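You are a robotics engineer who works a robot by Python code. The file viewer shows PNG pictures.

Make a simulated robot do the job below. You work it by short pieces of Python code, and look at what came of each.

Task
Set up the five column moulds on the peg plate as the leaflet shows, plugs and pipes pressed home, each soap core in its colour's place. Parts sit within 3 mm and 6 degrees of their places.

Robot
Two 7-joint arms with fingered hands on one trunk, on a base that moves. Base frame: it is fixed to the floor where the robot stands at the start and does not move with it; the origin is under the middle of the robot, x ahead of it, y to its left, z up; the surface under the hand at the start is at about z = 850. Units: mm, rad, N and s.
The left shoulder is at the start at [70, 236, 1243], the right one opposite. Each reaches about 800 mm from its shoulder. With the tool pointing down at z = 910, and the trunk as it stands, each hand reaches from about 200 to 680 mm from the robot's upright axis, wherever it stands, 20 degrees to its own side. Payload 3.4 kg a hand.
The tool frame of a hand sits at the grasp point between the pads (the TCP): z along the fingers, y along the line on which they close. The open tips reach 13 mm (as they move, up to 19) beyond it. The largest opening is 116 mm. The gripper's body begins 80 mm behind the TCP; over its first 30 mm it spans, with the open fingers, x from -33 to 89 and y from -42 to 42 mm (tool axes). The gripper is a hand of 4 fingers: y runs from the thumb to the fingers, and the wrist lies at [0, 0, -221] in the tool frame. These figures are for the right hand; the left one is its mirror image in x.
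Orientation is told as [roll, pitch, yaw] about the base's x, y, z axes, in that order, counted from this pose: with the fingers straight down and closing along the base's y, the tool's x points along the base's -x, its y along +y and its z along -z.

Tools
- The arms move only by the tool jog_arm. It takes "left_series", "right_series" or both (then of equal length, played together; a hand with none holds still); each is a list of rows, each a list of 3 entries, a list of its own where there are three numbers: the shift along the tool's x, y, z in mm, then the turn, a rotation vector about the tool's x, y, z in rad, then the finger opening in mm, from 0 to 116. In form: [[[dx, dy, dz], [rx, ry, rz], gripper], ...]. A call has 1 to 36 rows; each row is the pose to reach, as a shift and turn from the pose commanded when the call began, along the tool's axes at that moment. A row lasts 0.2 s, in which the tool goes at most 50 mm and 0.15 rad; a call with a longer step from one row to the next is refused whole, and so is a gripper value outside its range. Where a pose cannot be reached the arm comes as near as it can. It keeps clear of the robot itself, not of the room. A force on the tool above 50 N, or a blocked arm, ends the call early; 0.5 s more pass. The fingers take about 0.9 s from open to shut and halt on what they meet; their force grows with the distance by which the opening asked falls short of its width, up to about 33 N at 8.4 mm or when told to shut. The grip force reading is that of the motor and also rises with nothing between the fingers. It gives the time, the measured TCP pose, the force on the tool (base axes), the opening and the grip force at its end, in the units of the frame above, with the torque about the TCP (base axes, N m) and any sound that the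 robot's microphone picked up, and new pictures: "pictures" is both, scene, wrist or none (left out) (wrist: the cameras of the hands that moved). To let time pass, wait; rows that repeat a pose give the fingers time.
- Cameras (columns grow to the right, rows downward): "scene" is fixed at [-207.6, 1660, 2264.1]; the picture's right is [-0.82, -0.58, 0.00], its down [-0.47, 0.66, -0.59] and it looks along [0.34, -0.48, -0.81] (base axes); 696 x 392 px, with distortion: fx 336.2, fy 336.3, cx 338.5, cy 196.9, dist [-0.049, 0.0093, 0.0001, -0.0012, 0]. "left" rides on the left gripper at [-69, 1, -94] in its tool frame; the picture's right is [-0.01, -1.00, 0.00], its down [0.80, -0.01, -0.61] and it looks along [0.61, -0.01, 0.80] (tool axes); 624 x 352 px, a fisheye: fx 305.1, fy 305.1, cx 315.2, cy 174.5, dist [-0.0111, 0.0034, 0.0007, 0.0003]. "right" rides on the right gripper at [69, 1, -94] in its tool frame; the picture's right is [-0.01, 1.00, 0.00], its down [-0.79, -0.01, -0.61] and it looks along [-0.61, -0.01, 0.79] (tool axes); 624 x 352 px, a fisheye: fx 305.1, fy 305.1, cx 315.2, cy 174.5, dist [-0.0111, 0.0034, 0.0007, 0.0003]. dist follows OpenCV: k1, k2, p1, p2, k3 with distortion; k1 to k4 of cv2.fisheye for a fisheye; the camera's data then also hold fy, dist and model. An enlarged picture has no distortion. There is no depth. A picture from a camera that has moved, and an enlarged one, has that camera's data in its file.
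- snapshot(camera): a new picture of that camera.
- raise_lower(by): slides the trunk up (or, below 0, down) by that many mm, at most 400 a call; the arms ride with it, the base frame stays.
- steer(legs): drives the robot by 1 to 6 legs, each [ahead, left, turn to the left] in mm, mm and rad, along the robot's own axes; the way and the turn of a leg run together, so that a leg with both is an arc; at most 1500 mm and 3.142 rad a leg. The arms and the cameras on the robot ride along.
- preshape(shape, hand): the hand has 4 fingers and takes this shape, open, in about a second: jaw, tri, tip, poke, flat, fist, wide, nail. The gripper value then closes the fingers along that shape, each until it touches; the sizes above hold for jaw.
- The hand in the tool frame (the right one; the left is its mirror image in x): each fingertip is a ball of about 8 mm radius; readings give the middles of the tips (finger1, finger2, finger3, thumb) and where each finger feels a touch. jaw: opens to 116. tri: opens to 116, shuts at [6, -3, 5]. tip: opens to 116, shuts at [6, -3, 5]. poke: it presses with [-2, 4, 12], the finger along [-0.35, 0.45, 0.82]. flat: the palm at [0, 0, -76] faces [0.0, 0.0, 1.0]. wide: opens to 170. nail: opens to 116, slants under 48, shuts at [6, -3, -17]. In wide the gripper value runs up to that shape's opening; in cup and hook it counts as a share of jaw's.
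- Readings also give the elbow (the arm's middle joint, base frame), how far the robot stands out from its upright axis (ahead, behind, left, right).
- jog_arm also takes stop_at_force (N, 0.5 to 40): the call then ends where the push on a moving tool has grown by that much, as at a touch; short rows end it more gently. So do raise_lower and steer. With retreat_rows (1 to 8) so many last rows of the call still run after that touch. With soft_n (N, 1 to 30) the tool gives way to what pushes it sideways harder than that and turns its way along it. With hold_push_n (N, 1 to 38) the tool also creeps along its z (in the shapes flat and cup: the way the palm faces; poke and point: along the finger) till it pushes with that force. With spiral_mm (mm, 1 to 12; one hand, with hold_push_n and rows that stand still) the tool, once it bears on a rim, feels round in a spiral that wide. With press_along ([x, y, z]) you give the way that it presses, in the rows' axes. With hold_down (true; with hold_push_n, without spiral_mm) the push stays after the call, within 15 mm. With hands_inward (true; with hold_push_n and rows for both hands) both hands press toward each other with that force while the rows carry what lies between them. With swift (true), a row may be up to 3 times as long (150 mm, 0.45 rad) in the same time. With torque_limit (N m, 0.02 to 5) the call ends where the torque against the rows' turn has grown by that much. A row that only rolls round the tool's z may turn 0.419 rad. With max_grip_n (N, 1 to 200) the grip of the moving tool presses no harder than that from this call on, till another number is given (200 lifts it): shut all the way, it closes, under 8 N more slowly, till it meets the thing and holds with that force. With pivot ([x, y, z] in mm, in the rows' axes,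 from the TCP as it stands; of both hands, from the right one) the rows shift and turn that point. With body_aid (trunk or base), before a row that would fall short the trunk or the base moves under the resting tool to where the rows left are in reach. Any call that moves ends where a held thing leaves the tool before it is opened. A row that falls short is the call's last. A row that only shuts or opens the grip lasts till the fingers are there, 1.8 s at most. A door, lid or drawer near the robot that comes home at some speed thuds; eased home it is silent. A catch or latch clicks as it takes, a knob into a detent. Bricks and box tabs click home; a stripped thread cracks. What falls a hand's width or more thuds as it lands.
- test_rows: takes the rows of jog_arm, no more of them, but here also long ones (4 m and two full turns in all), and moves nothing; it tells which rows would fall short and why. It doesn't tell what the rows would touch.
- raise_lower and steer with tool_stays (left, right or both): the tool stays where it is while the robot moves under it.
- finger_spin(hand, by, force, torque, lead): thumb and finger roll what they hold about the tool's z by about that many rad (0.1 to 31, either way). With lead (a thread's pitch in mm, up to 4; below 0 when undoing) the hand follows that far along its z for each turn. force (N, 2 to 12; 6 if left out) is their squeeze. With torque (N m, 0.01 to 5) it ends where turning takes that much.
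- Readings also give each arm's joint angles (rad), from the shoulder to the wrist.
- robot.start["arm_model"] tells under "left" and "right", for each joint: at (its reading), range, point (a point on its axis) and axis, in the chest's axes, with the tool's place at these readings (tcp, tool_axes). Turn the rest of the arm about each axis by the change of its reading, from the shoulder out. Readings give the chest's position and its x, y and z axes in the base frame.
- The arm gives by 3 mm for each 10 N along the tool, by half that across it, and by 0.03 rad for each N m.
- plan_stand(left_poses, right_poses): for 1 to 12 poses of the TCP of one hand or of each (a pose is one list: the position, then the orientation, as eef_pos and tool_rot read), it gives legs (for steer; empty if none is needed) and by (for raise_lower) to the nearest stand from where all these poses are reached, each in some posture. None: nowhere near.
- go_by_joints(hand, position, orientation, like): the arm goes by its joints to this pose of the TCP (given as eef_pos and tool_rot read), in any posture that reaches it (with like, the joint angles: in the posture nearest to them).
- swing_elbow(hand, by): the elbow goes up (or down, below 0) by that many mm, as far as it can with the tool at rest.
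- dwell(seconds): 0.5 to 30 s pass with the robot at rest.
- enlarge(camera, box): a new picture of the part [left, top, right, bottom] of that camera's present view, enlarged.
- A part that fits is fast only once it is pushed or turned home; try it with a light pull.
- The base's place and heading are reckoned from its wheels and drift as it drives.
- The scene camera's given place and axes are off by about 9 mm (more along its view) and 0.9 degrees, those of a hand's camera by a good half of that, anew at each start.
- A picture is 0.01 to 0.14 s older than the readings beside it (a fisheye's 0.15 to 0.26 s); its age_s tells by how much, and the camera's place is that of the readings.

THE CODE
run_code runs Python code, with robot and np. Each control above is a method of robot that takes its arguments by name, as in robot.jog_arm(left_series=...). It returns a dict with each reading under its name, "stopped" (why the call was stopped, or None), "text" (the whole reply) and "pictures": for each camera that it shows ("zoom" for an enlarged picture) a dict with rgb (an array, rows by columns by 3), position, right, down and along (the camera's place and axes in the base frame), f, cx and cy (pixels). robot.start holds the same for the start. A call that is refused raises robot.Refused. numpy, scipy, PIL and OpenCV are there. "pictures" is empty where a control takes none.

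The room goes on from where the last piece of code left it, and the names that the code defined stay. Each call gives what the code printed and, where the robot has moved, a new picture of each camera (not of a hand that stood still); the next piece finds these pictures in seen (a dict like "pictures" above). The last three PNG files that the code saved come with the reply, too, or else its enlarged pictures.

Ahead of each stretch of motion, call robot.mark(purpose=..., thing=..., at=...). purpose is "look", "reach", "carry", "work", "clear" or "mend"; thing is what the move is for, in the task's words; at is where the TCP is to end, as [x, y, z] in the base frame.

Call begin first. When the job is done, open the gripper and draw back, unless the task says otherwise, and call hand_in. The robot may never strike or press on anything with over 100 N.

Request:
begin()

```text
The code runs in /workdir/runs/start0.
clock: 0.0
left_eef_pos: [359.2, 331.0, 1115.4]
left_tool_rot: [0.001, 0.002, 0.001]
left_wrist_force: [-0.2, 0.4, -0.1]
left_moment: [0.02, 0.0, -0.03]
left_grip_width: 116.2
left_finger_force: 0.0
left_shape: jaw
left_fingertips: [[-19.0, 65.3, 5.2], [18.9, 65.2, 5.5], [19.2, -65.9, 4.6], [-19.5, -66.0, 5.3]]
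left_joint angles: [0.738, 1.335, -0.337, 2.196, 1.674, -2.007, 2.342]
left_elbow: [140.7, 499.9, 1208.3]
right_eef_pos: [348.1, 9.3, 1168.9]
right_tool_rot: [-0.002, 0.002, 0.001]
right_wrist_force: [-0.2, 0.4, -0.9]
right_moment: [0.0, -0.01, 0.01]
right_grip_width: 115.9
right_finger_force: 0.0
right_shape: jaw
right_fingertips: [[18.6, 65.9, 4.5], [-18.9, 65.8, 4.6], [-19.2, -66.3, 5.3], [18.9, -66.4, 5.1]]
right_joint angles: [1.583, 0.204, -1.114, 1.836, 1.71, -2.011, 0.094]
right_elbow: [343.4, -267.6, 1259.7]
trunk travel left (down, up): [-750.0, 190.0]
robot x, y, heading: [0.1, -0.4, 0.002]
stands out: [454.0, 263.0, 574.0, 326.0]
chest position: [3.8, 2.6, 1244.0]
chest axes: [[1.0, 0.0, -0.0023], [0.0, 1.0, -0.0013], [0.0023, 0.0013, 1.0]]
at 0 s; pictures: scene, right, left
```

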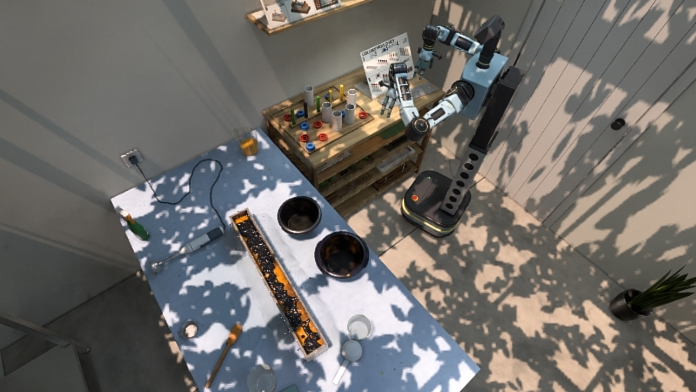

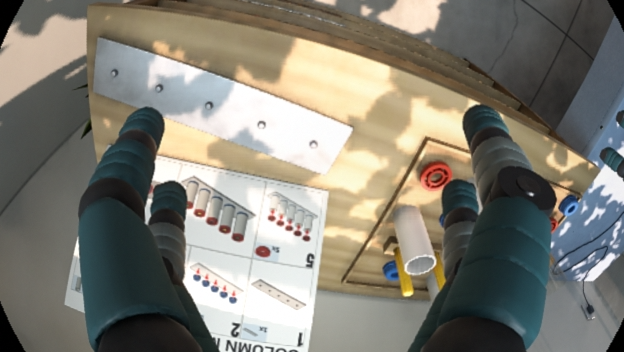

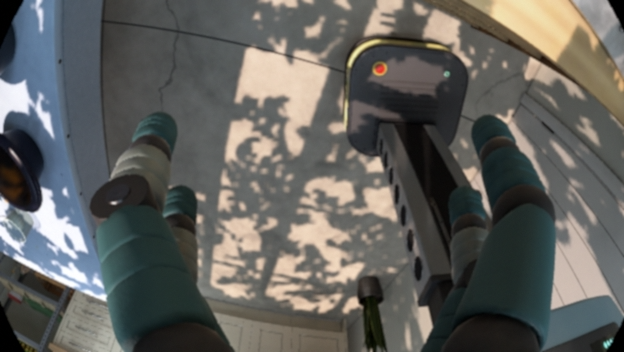

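```python
from PIL import Image
import cv2
for k,v in robot.start['pictures'].items():
    print(k,{a:(np.round(b,4).tolist() if isinstance(b,(np.ndarray,list)) and a!='rgb' else b) for a,b in v.items() if a!='rgb'})
print([k for k in robot.start])
z=robot.enlarge(camera='scene',box=[350,25,430,105]); Image.fromarray(z['pictures']['zoom']['rgb']).save('a.png')
print({a:b for a,b in z['pictures']['zoom'].items() if a!='rgb'}, z['pictures']['zoom']['rgb'].shape)
z=robot.enlarge(camera='scene',box=[265,70,385,165]); Image.fromarray(z['pictures']['zoom']['rgb']).save('b.png')
z=robot.enlarge(camera='right',box=[120,150,340,352]); Image.fromarray(z['pictures']['zoom']['rgb'][::-1,::-1]).save('c.png')
```

```text
scene {'position': [-207.6, 1660.0, 2264.1], 'right': [-0.8158, -0.5783, 0.0], 'down': [-0.4674, 0.6594, -0.5889], 'along': [0.3405, -0.4804, -0.8082], 'f': 336.2, 'cx': 338.5, 'cy': 196.9, 'fy': 336.3, 'dist': [-0.049, 0.0093, 0.0001, -0.0012, 0.0], 'model': 'radial', 'age_s': 0.016}
right {'position': [279.5, 9.5, 1263.3], 'right': [0.0103, 1.0, -0.0033], 'down': [0.7948, -0.0062, 0.6069], 'along': [0.6069, -0.0089, -0.7948], 'f': 305.1, 'cx': 315.2, 'cy': 174.5, 'fy': 305.1, 'dist': [-0.0111, 0.0034, 0.0007, 0.0003], 'model': 'fisheye', 'age_s': 0.197}
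left {'position': [427.4, 331.7, 1211.0], 'right': [0.0089, -1.0, 0.0008], 'down': [-0.7944, -0.0066, 0.6073], 'along': [-0.6073, -0.006, -0.7945], 'f': 305.1, 'cx': 315.2, 'cy': 174.5, 'fy': 305.1, 'dist': [-0.0111, 0.0034, 0.0007, 0.0003], 'model': 'fisheye', 'age_s': 0.202}
['stopped', 'text', 'clock', 'left_eef_pos', 'left_tool_rot', 'left_wrist_force', 'left_moment', 'left_grip_width', 'left_finger_force', 'left_shape', 'left_fingertips', 'left_joint angles', 'left_elbow', 'right_eef_pos', 'right_tool_rot', 'right_wrist_force', 'right_moment', 'right_grip_width', 'right_finger_force', 'right_shape', 'right_fingertips', 'right_joint angles', 'right_elbow', 'trunk travel left (down, up)', 'robot x, y, heading', 'stands out', 'chest position', 'chest axes', 'pictures', 'arm_model']
{'position': array([-207.6, 1660. , 2264.1]), 'right': array([-0.8158, -0.5783,  0.    ]), 'down': array([-0.4674,  0.6594, -0.5889]), 'along': array([ 0.3405, -0.4804, -0.8082]), 'f': 1586.6, 'cx': 100.7, 'cy': 824.7, 'age_s': 0.016} (390, 696, 3)
at 0 s; pictures: a.png, b.png, c.png
```

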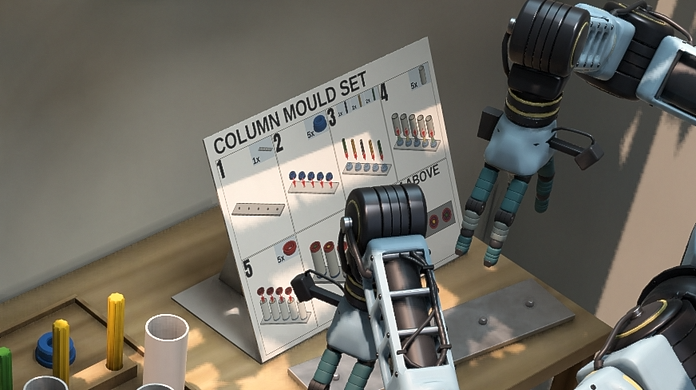

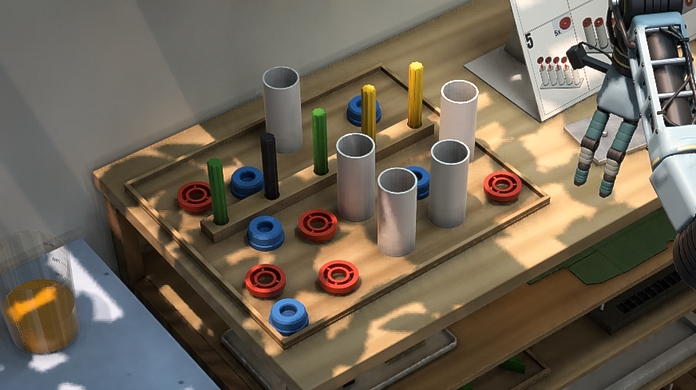

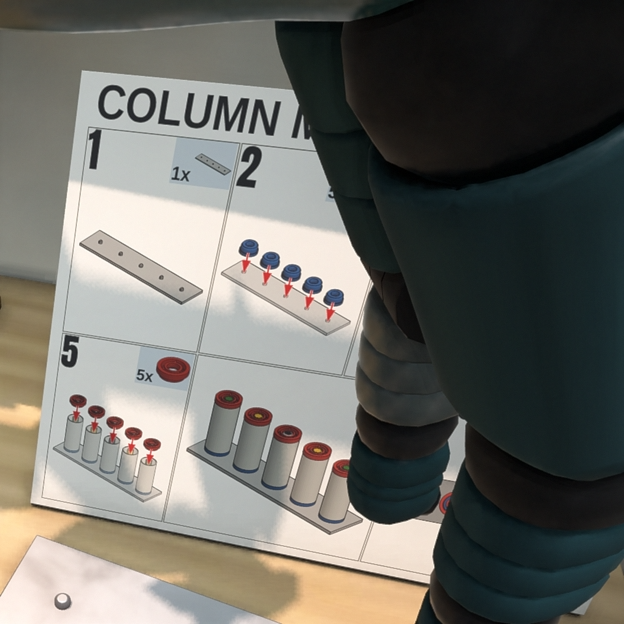

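```python
def zoom(cam,box,name=None,flip=False,scale=1):
    z=robot.enlarge(camera=cam,box=[float(b) for b in box])['pictures']['zoom']
    if name:
        im=z['rgb'][::-1,::-1] if flip else z['rgb']
        im=Image.fromarray(np.ascontiguousarray(im))
        if scale!=1: im=im.resize((int(im.width*scale),int(im.height*scale)),Image.LANCZOS)
        im.save(name)
    return z
z=zoom('scene',[378,36,414,66],'a.png',scale=2)
print(z['f'],z['rgb'].shape)
z=zoom('right',[150,170,270,260],'b.png',True,1.5)
z=zoom('right',[60,150,200,330],'c.png',True,1.5)
```

```text
4195.4 (390, 696, 3)
at 0 s; pictures: a.png, b.png, c.png
```

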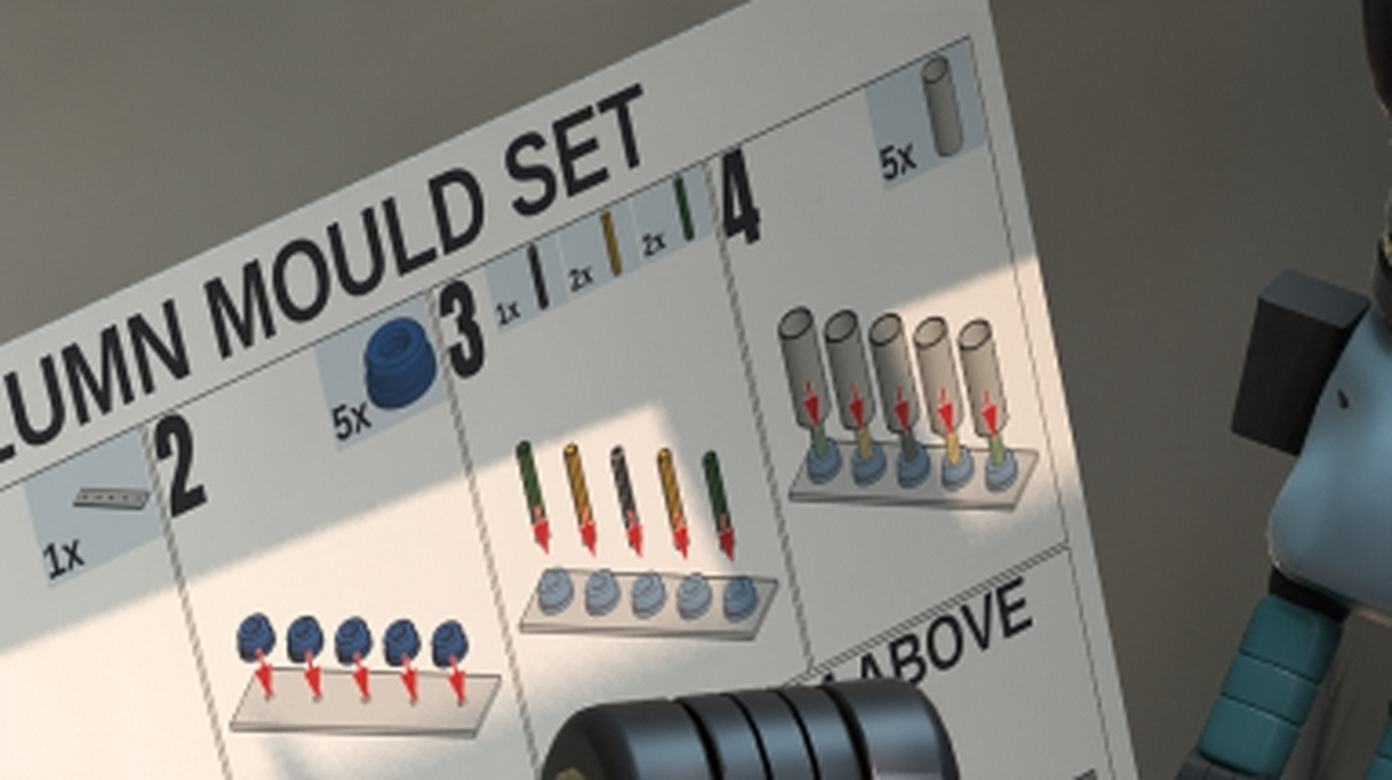

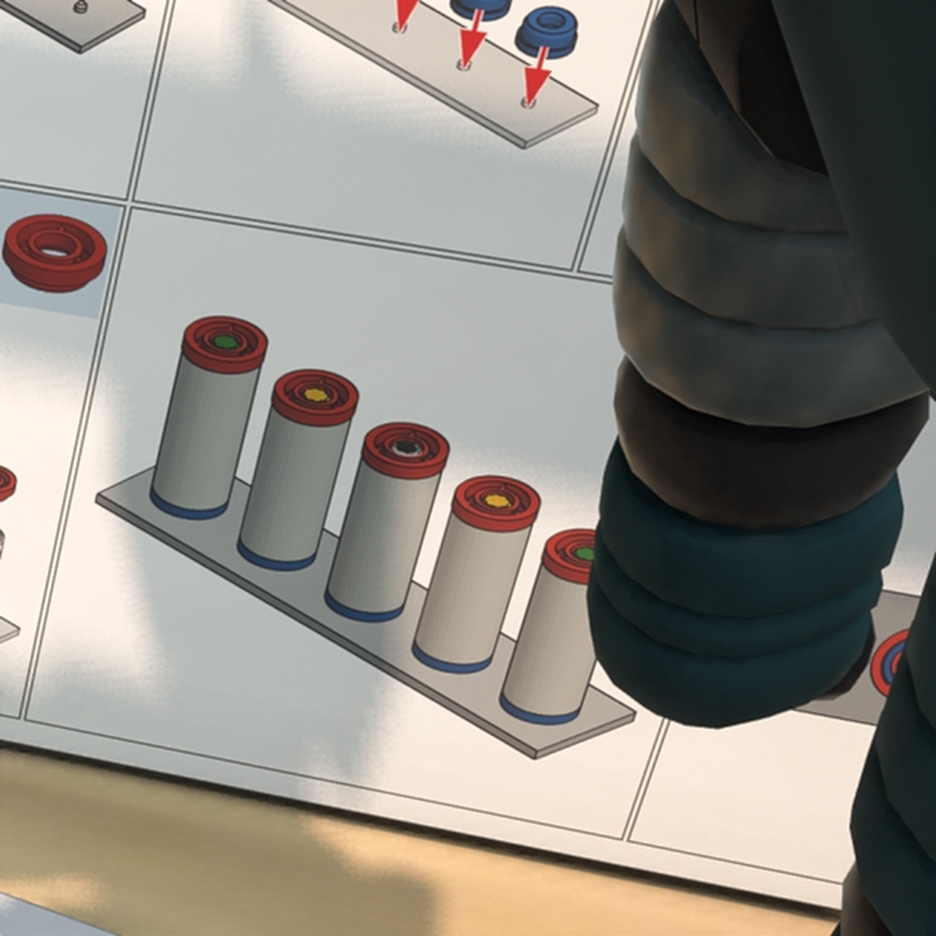

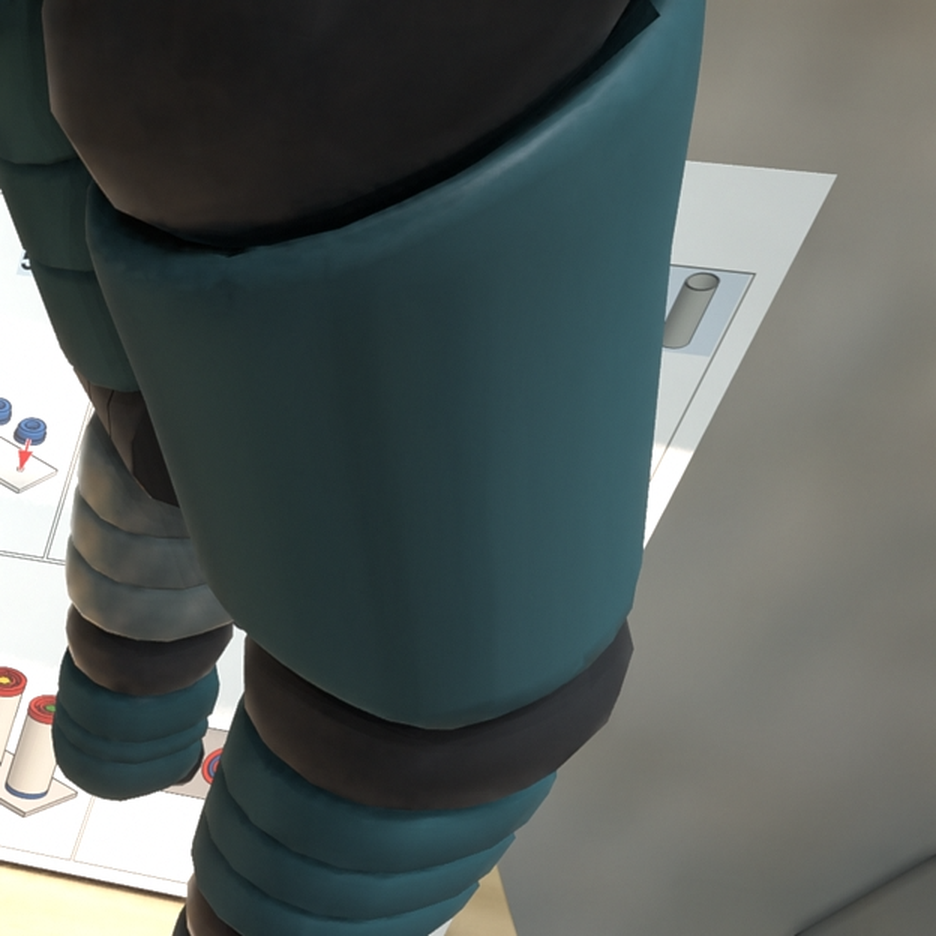

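```python
import pickle
Z={}
def ray(z,u,v):
    d=np.array(z['along'])+np.array(z['right'])*(u-z['cx'])/z['f']+np.array(z['down'])*(v-z['cy'])/z['f']
    return np.array(z['position'],float),d/np.linalg.norm(d)
def onz(z,u,v,h):
    o,d=ray(z,u,v); return o+d*(h-o[2])/d[2]
def proj(z,P):
    P=np.atleast_2d(P)-np.array(z['position'])
    a=P@np.array(z['along'])
    return np.stack([z['cx']+z['f']*(P@np.array(z['right']))/a, z['cy']+z['f']*(P@np.array(z['down']))/a],1)
def tri(rays):
    A=np.zeros((3,3));b=np.zeros(3)
    for o,d in rays:
        M=np.eye(3)-np.outer(d,d);A+=M;b+=M@o
    p=np.linalg.solve(A,b)
    return p,[float(np.linalg.norm(np.cross(p-o,d))) for o,d in rays]
def info(z): return {a:(np.round(b,4).tolist() if isinstance(b,(np.ndarray,list)) else b) for a,b in z.items() if a!='rgb'}, z['rgb'].shape
Z['r_plate']=zoom('right',[85,25,365,185],'a.png',scale=2);print(info(Z['r_plate']))
Z['r_tray']=zoom('right',[335,120,600,310],'b.png',scale=2);print(info(Z['r_tray']))
Z['s_tray']=zoom('scene',[275,88,375,157],'c.png',scale=2);print(info(Z['s_tray']))
```

```text
({'position': [279.5, 9.5, 1263.3], 'right': [0.0103, 1.0, -0.0033], 'down': [0.7948, -0.0062, 0.6069], 'along': [0.6069, -0.0089, -0.7948], 'f': 499.9, 'cx': 533.8, 'cy': 474.4, 'age_s': 0.197}, (624, 624, 3))
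({'position': [279.5, 9.5, 1263.3], 'right': [0.0103, 1.0, -0.0033], 'down': [0.7948, -0.0062, 0.6069], 'along': [0.6069, -0.0089, -0.7948], 'f': 422.8, 'cx': -27.7, 'cy': 213.2, 'age_s': 0.197}, (624, 624, 3))
({'position': [-207.6, 1660.0, 2264.1], 'right': [-0.8158, -0.5783, 0.0], 'down': [-0.4674, 0.6594, -0.5889], 'along': [0.3405, -0.4804, -0.8082], 'f': 1881.6, 'cx': 423.7, 'cy': 613.0, 'age_s': 0.016}, (390, 696, 3))
at 0 s; pictures: a.png, b.png, c.png
```

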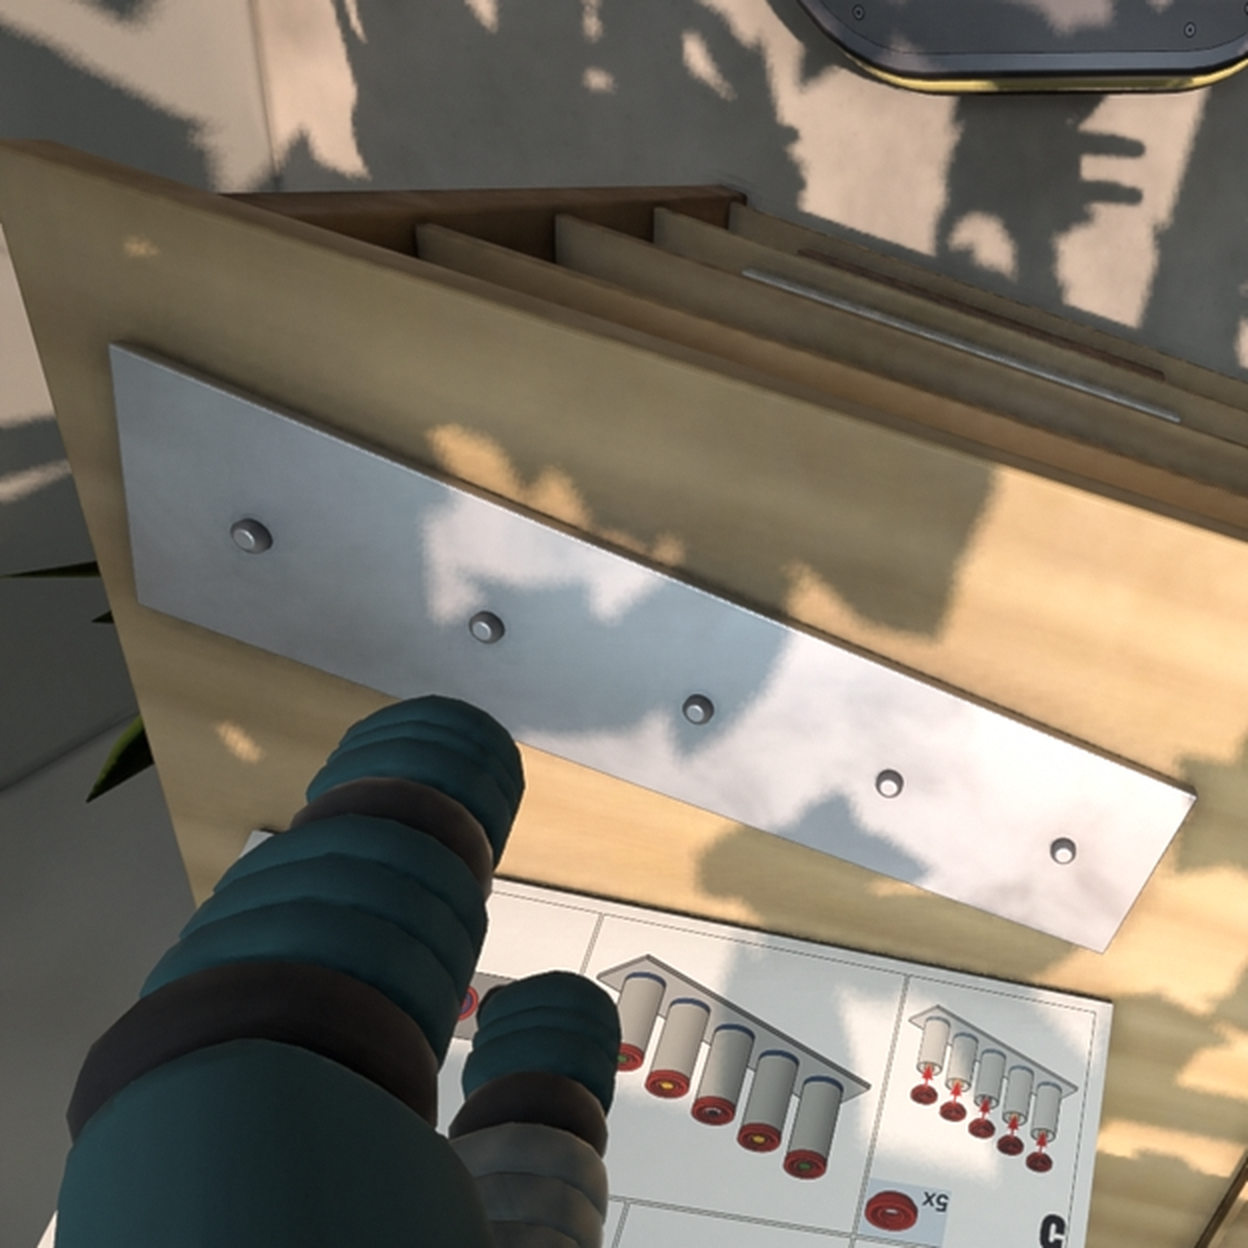

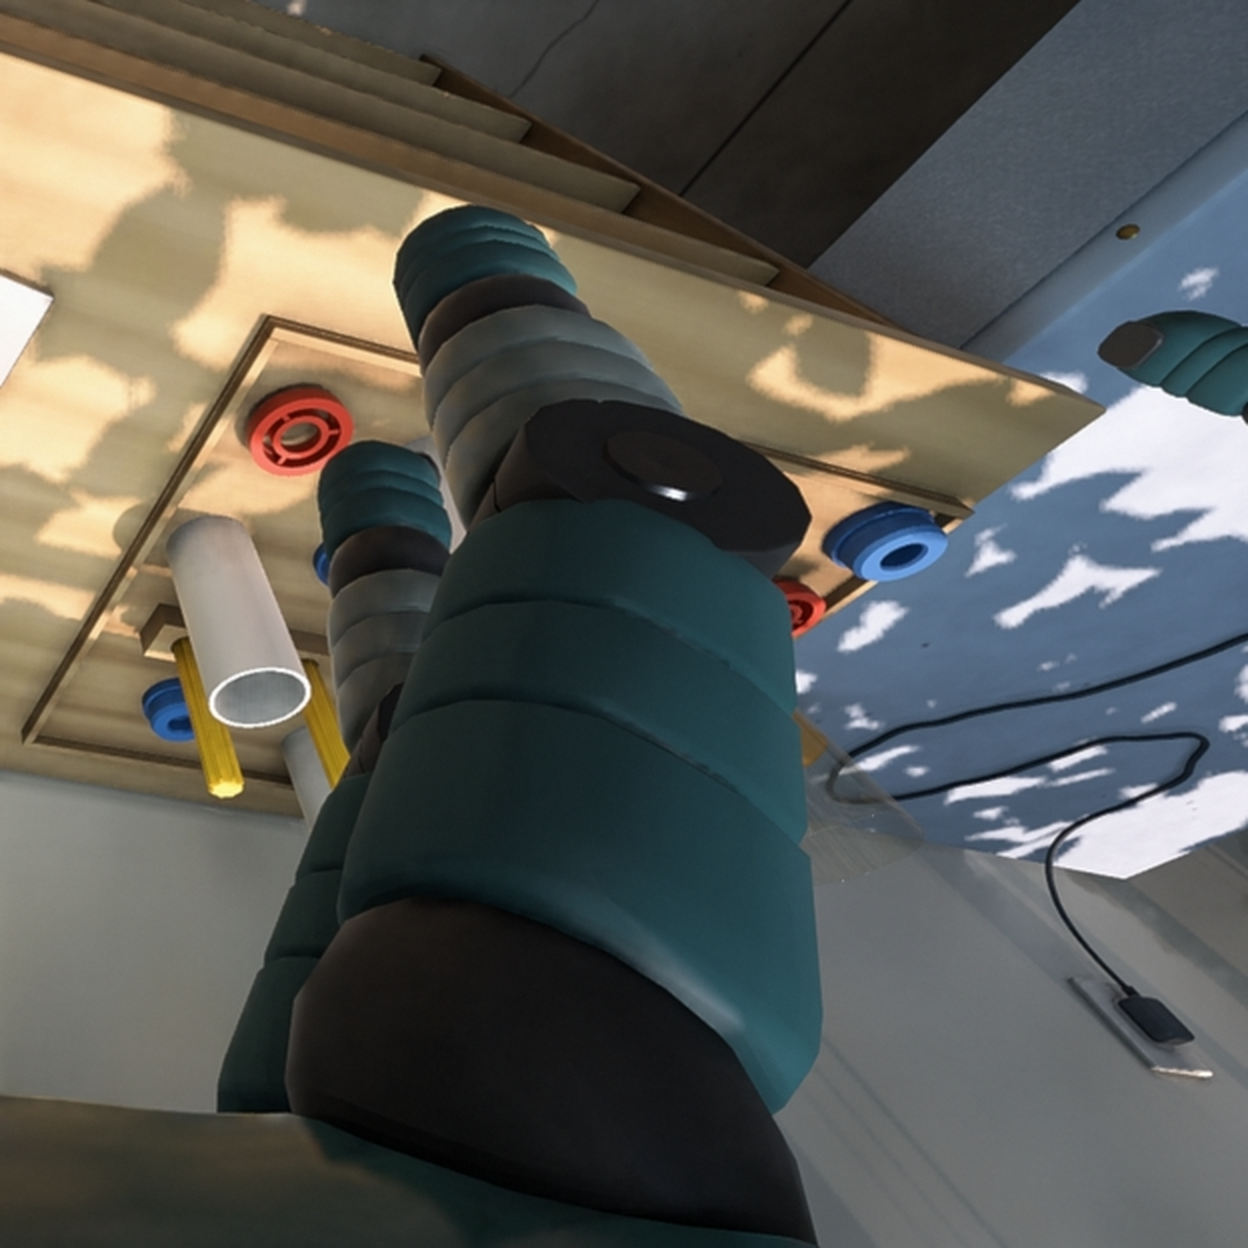

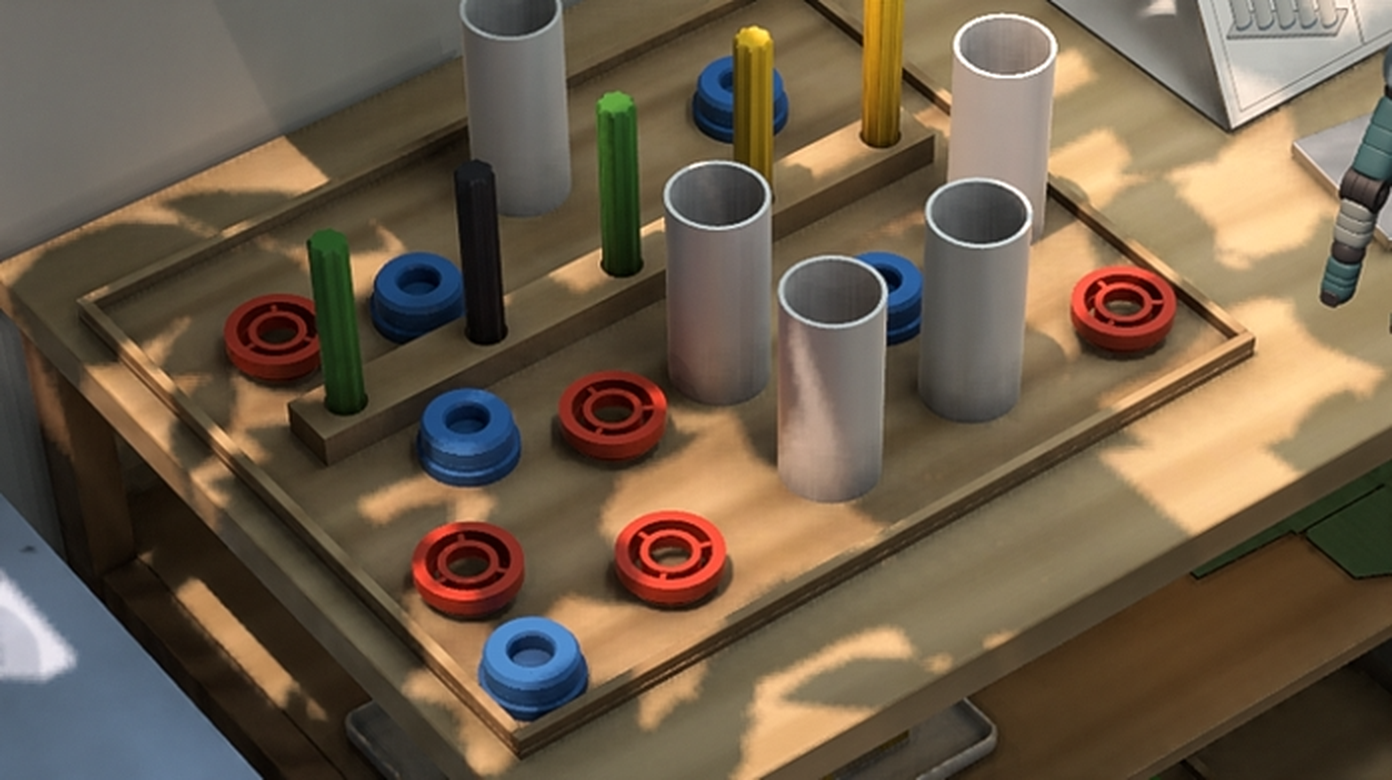

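```python
def s2(u,v,s=2): return ((u+.5)/s-.5,(v+.5)/s-.5)
np.set_printoptions(precision=1,suppress=True,linewidth=150)
print('pegs')
for p in [(247,537),(482,630),(695,712),(888,787),(1062,855)]:
    print(onz(Z['r_plate'],*s2(*p),866))
print('plate corners')
for p in [(110,345),(137,602),(1104,953),(1196,796)]: print(onz(Z['r_plate'],*s2(*p),856))
print('table edge', [onz(Z['r_plate'],*s2(*p),850) for p in [(0,148),(1247,540),(197,900)]], [onz(Z['r_tray'],*s2(*p),850) for p in [(1105,410),(0,770)]])
# common points
pairs={'trayFR':((266,316),(1253,337)),'trayFL':((973,511),(518,741)),'red_a':((299,433),(1123,302)),'blue_a':((903,556),(532,648)),'pipe_top':((259,697),(1005,45)),'plateC':((52,296),(1292,145))}
for k,(a,b) in pairs.items():
    print(k,tri([ray(Z['r_tray'],*s2(*a)),ray(Z['s_tray'],*s2(*b))]))
S=Z['s_tray']
for k,p,h in [('b1',(532,648),880),('b2',(467,414),880),('b3',(416,277),880),('b4',(739,80),880),('b5',(880,278),880),
 ('r1',(1123,302),872),('r2',(670,548),872),('r3',(468,560),872),('r4',(612,408),872),('r5',(276,330),872),
 ('p1',(1005,45),985),('p2',(978,212),985),('p3',(832,291),985),('p4',(717,194),985),('p5',(511,5),985),
 ('g1',(346,402),875),('k',(486,333),875),('g2',(621,266),875),('y2',(881,136),875)]:
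    print(k,onz(S,*s2(*p),h))
```

```text
pegs
[ 382.7 -305.9  866. ]
[ 419.2 -229.3  866. ]
[ 455.1 -151.8  866. ]
[491.4 -74.2 866. ]
[527.5   2.8 866. ]
plate corners
[ 320.5 -329.2  856. ]
[ 410.  -371.6  856. ]
[593.   23.4 856. ]
[502.5  64.5 856. ]
table edge [array([ 266.2, -337.3,  850. ]), array([391.7,  77.8, 850. ]), array([ 560.5, -433. ,  850. ])] [array([587.7, 703.7, 850. ]), array([980. ,  49.8, 850. ])]
trayFR (array([541.4, 189.6, 846.6]), [18.01879471178947, 18.018794711789376])
trayFL (array([680.7, 680.5, 860.1]), [14.63859936765275, 14.63859936765287])
red_a (array([612.7, 221.3, 859.8]), [14.880620859316233, 14.880620859316277])
blue_a (array([705.3, 637.2, 876.3]), [14.185393955800663, 14.185393955800356])
pipe_top (array([724.2, 189.5, 965.9]), [10.457537739350084, 10.4575377393502])
plateC (array([560.4,  68.2, 861.6]), [54.193067964502944, 54.19306796450293])
b1 [719.7 631.6 880. ]
b2 [857.3 513.3 880. ]
b3 [950.8 442.1 880. ]
b4 [907.3 197.2 880. ]
b5 [739.3 293.2 880. ]
r1 [622.6 223.5 872. ]
r2 [711.2 525.8 872. ]
r3 [792.4 594.4 872. ]
r4 [802.1 457.3 872. ]
r5 [992.6 514.5 872. ]
p1 [722.4 199.8 985. ]
p2 [655.6 324.3 985. ]
p3 [681.7 419.4 985. ]
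p4 [775.8 391.6 985. ]
p5 [964.1 327.8 985. ]
g1 [920.8 539.7 875. ]
k [893.8 451.8 875. ]
g2 [867.1 363.9 875. ]
y2 [813.8 185.9 875. ]
at 0 s; pictures: none, as the robot has not moved
```

```python
import json
print(json.dumps(robot.start['arm_model'],default=lambda o:np.array(o).tolist()))
Z['l_base']=zoom('left',[330,20,480,170],'a.png',scale=1.5);print(info(Z['l_base']))
Z['s_room']=zoom('scene',[250,10,560,260],'b.png',scale=2);print(info(Z['s_room']))
Z['s_base']=zoom('scene',[385,160,495,250],'c.png',scale=2);print(info(Z['s_base']))
```

```text
{"left": {"at": [0.73862, 1.3357, -0.3365, 2.19615, 1.6729, -2.00765, 2.34206], "range": [[-1.15192, 2.96706], [-0.40143, 2.56563], [-2.56563, 2.56563], [0.03491, 2.51327], [-2.86234, 2.86234], [-2.00713, 2.00713], [-3.00197, 3.00197]], "point": [[67.1, 167.5, 0.5], [67.1, 234.4, 0.6], [80.0, 314.3, -13.4], [136.3, 498.3, -34.6], [218.2, 458.2, 9.3], [352.0, 327.7, 96.9], [352.2, 327.8, 41.9]], "axis": [[0.0, -1.0, -0.0013], [0.7379, -0.0009, 0.675], [-0.1572, -0.9727, 0.1705], [0.376, -0.2186, -0.9005], [-0.6483, 0.6322, -0.4242], [-0.6969, -0.7172, -0.0037], [-0.0034, -0.0018, 1.0]], "slides": [false, false, false, false, false, false, false], "tcp": [352.8, 328.1, -124.5], "tool_axes": [[-1.0, -0.0001, -0.0034], [-0.0001, 1.0, 0.0018], [0.0034, 0.0018, -1.0]]}, "right": {"at": [1.58232, 0.20473, -1.11282, 1.83574, 1.7106, -2.01062, 0.0946], "range": [[-1.15192, 2.96706], [-0.40143, 2.56563], [-2.56563, 2.56563], [0.03491, 2.51327], [-2.86234, 2.86234], [-2.00713, 2.00713], [-3.00197, 3.00197]], "point": [[67.1, -170.8, 0.0], [67.1, -237.7, -0.1], [147.4, -254.4, 1.0], [339.9, -268.2, 16.4], [360.0, -179.8, 61.5], [342.2, 6.0, 149.6], [342.4, 6.1, 94.6]], "axis": [[0.0, -1.0, -0.0013], [0.0139, 0.0013, -0.9999], [0.979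, -0.2034, 0.0133], [-0.1024, -0.4342, 0.895], [-0.0862, 0.9002, 0.4268], [0.9956, 0.0937, 0.0036], [0.0034, 0.0015, -1.0]], "slides": [false, false, false, false, false, false, false], "tcp": [342.9, 6.3, -71.8], "tool_axes": [[-1.0, 0.0008, -0.0034], [0.0008, 1.0, 0.0016], [0.0034, 0.0015, -1.0]]}}
({'position': [427.4, 331.7, 1211.0], 'right': [0.0089, -1.0, 0.0008], 'down': [-0.7944, -0.0066, 0.6073], 'along': [-0.6073, -0.006, -0.7945], 'f': 1001.9, 'cx': -49.0, 'cy': 634.6, 'age_s': 0.202}, (624, 624, 3))
({'position': [-207.6, 1660.0, 2264.1], 'right': [-0.8158, -0.5783, 0.0], 'down': [-0.4674, 0.6594, -0.5889], 'along': [0.3405, -0.4804, -0.8082], 'f': 507.0, 'cx': 242.4, 'cy': 291.9, 'age_s': 0.016}, (390, 696, 3))
({'position': [-207.6, 1660.0, 2264.1], 'right': [-0.8158, -0.5783, 0.0], 'down': [-0.4674, 0.6594, -0.5889], 'along': [0.3405, -0.4804, -0.8082], 'f': 1437.4, 'cx': -90.8, 'cy': 159.5, 'age_s': 0.016}, (390, 696, 3))
at 0 s; pictures: a.png, b.png, c.png
```

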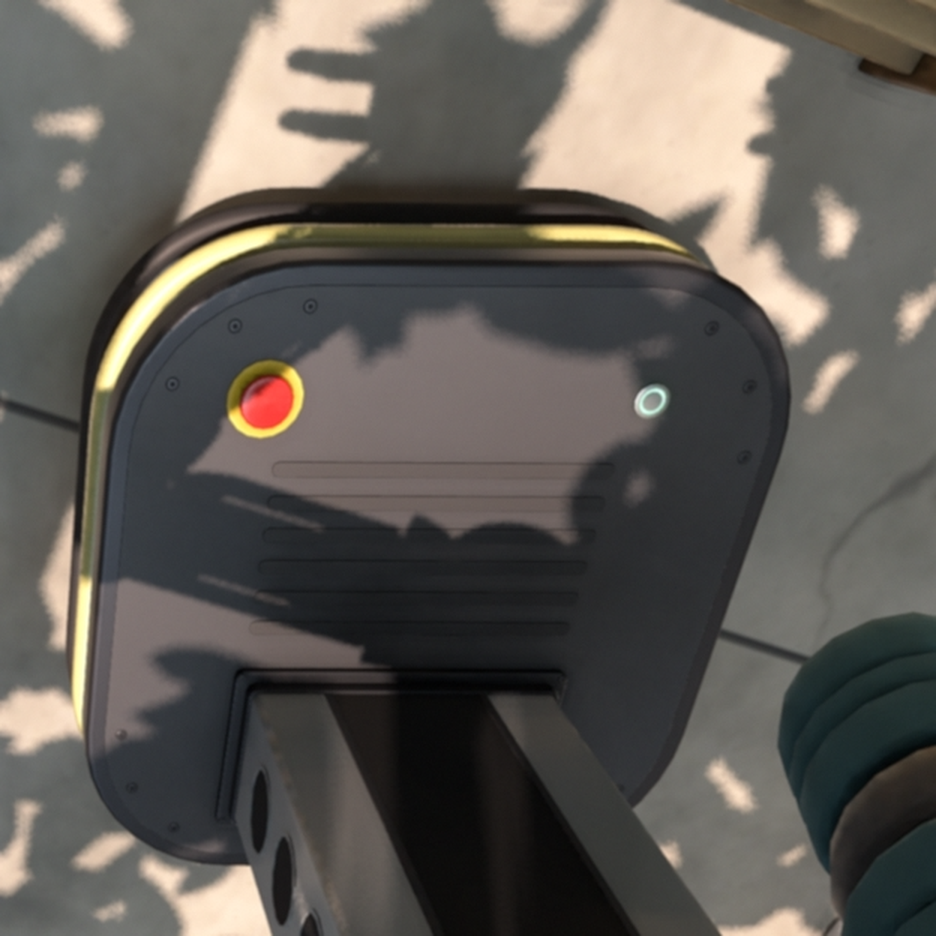

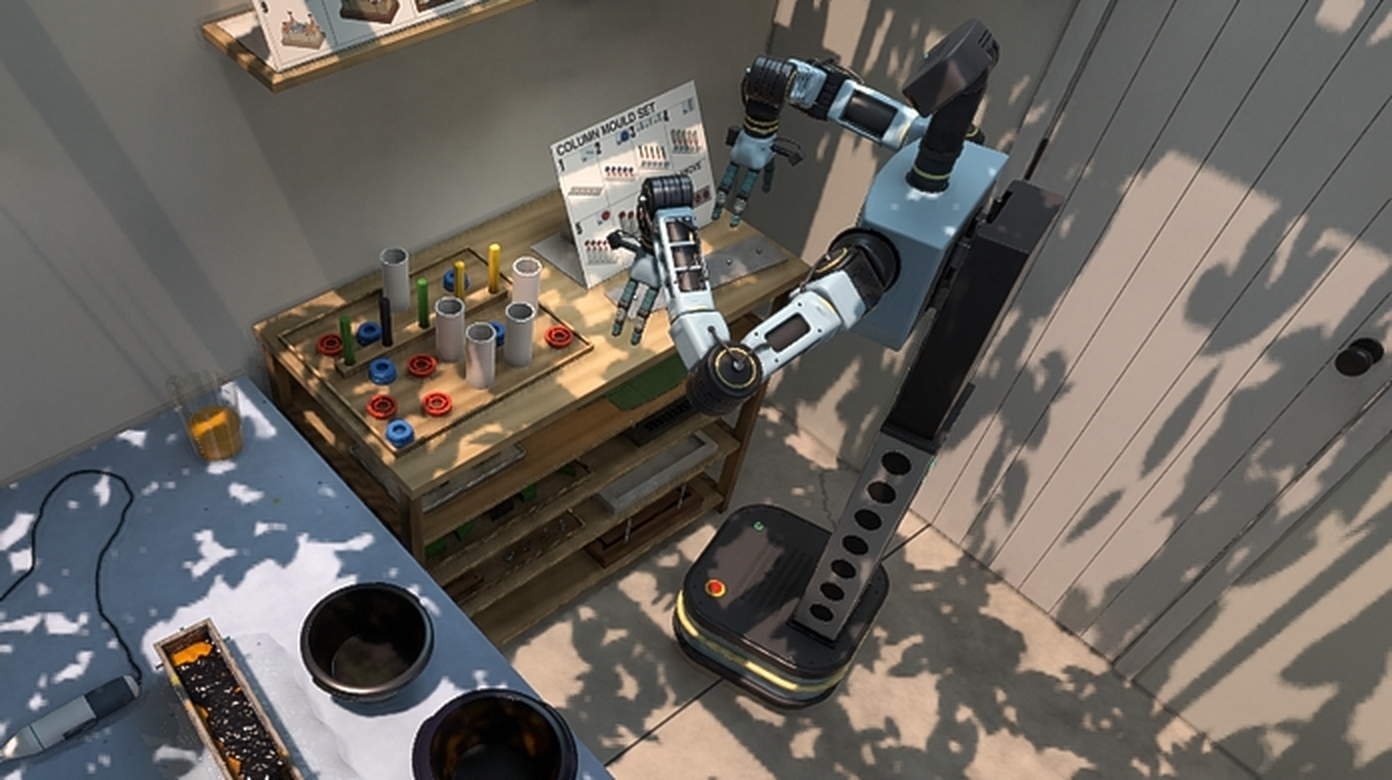

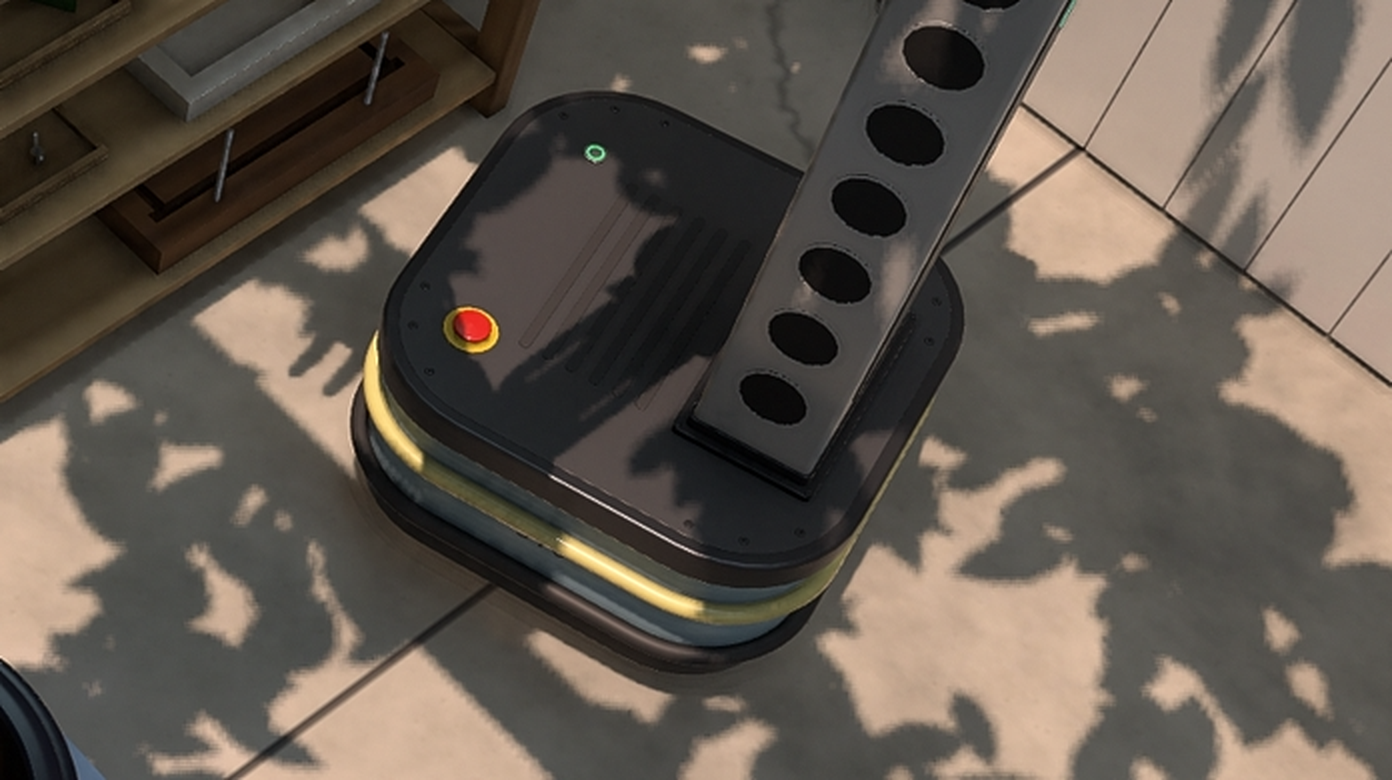

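```python
from scipy.spatial.transform import Rotation as Ro
from scipy.optimize import least_squares
L=Z['l_base'];B=Z['s_base'];Rm=Z['s_room']
print('led',tri([ray(L,*s2(651,400,1.5)),ray(B,*s2(595,153))]))
print('screw',tri([ray(L,*s2(234,326,1.5)),ray(B,*s2(412,325))]))
for h in (50,80): print('bumper',h,[onz(L,*s2(*p,1.5),h) for p in [(410,189),(80,480),(150,250),(300,188),(95,340)]])
for h in (220,250): print('top',h,[onz(L,*s2(*p,1.5),h) for p in [(440,263),(108,520),(755,540),(770,320)]])
print('leg foot',onz(L,*s2(860,68,1.5),0), onz(B,*s2(497,115),0))
eu=np.array([0.9555,-0.295,0]);ev=np.array([0.295,0.9555,0])
def uv(p): return np.array([p@eu,p@ev,p[2]])
print('leaflet bottom',[uv(onz(Z['r_plate'],*s2(*p),850)) for p in [(255,830),(1112,1000)]],[onz(Z['r_plate'],*s2(*p),850) for p in [(255,830),(1112,1000)]])
print('bench corners (scene)',[uv(onz(Rm,*s2(*p),850)) for p in [(253,323),(415,497),(813,268)]])
for h in (750,850,900): print('blue table edge',h,[uv(onz(Rm,*s2(*p),h)) for p in [(246,377),(612,778)]])
print('wall foot',[uv(onz(Rm,*s2(*p),0)) for p in [(910,507),(1250,778)]])
Z['r_leaf']=zoom('right',[40,150,340,352],'a.png',scale=2)
Z['s_leaf']=zoom('scene',[345,25,445,115],'b.png',scale=2)
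Z['s_shelf']=zoom('scene',[230,0,400,96],'c.png',scale=1)
```

```text
led (array([159.3, -90.3, 284.2]), [22.173954928599468, 22.17395492859959])
screw (array([199.3, 161.2, 265.8]), [24.681928051621604, 24.681928051621785])
bumper 50 [array([215.7,  -9.7,  50. ]), array([  6.9, 206.9,  50. ]), array([174.5, 168.6,  50. ]), array([215.7,  67.5,  50. ]), array([112.3, 203.2,  50. ])]
bumper 80 [array([221.2,  -0.8,  80. ]), array([ 17.8, 210.1,  80. ]), array([181.1, 172.8,  80. ]), array([221.1,  74.3,  80. ]), array([120.5, 206.6,  80. ])]
top 220 [array([205.7,  13.4, 220. ]), array([ 41. , 204.2, 220. ]), array([  30.7, -241.2,  220. ]), array([ 174.2, -201.2,  220. ])]
top 250 [array([212.4,  23.1, 250. ]), array([ 52.7, 208. , 250. ]), array([  42.7, -223.8,  250. ]), array([ 181.9, -185. ,  250. ])]
leg foot [ 286.  -323.7    0. ] [ 328.1 -301.     0. ]
leaflet bottom [array([ 610.2, -212.7,  850. ]), array([593.4, 212.8, 850. ])] [array([ 520.3, -383.2,  850. ]), array([629.8,  28.3, 850. ])]
bench corners (scene) [array([974.5, 870.7, 850. ]), array([365.7, 879.1, 850. ]), array([ 376.8, -215.2,  850. ])]
blue table edge 750 [array([945. , 926.1, 750. ]), array([-246.5,  926.8,  750. ])]
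blue table edge 850 [array([837.1, 965.7, 850. ]), array([-275.7,  966.3,  850. ])]
blue table edge 900 [array([783.2, 985.5, 900. ]), array([-290.2,  986.1,  900. ])]
wall foot [array([  85.8, -635.5,    0. ]), array([-969.9, -596.7,    0. ])]
at 0 s; pictures: a.png, b.png, c.png
```

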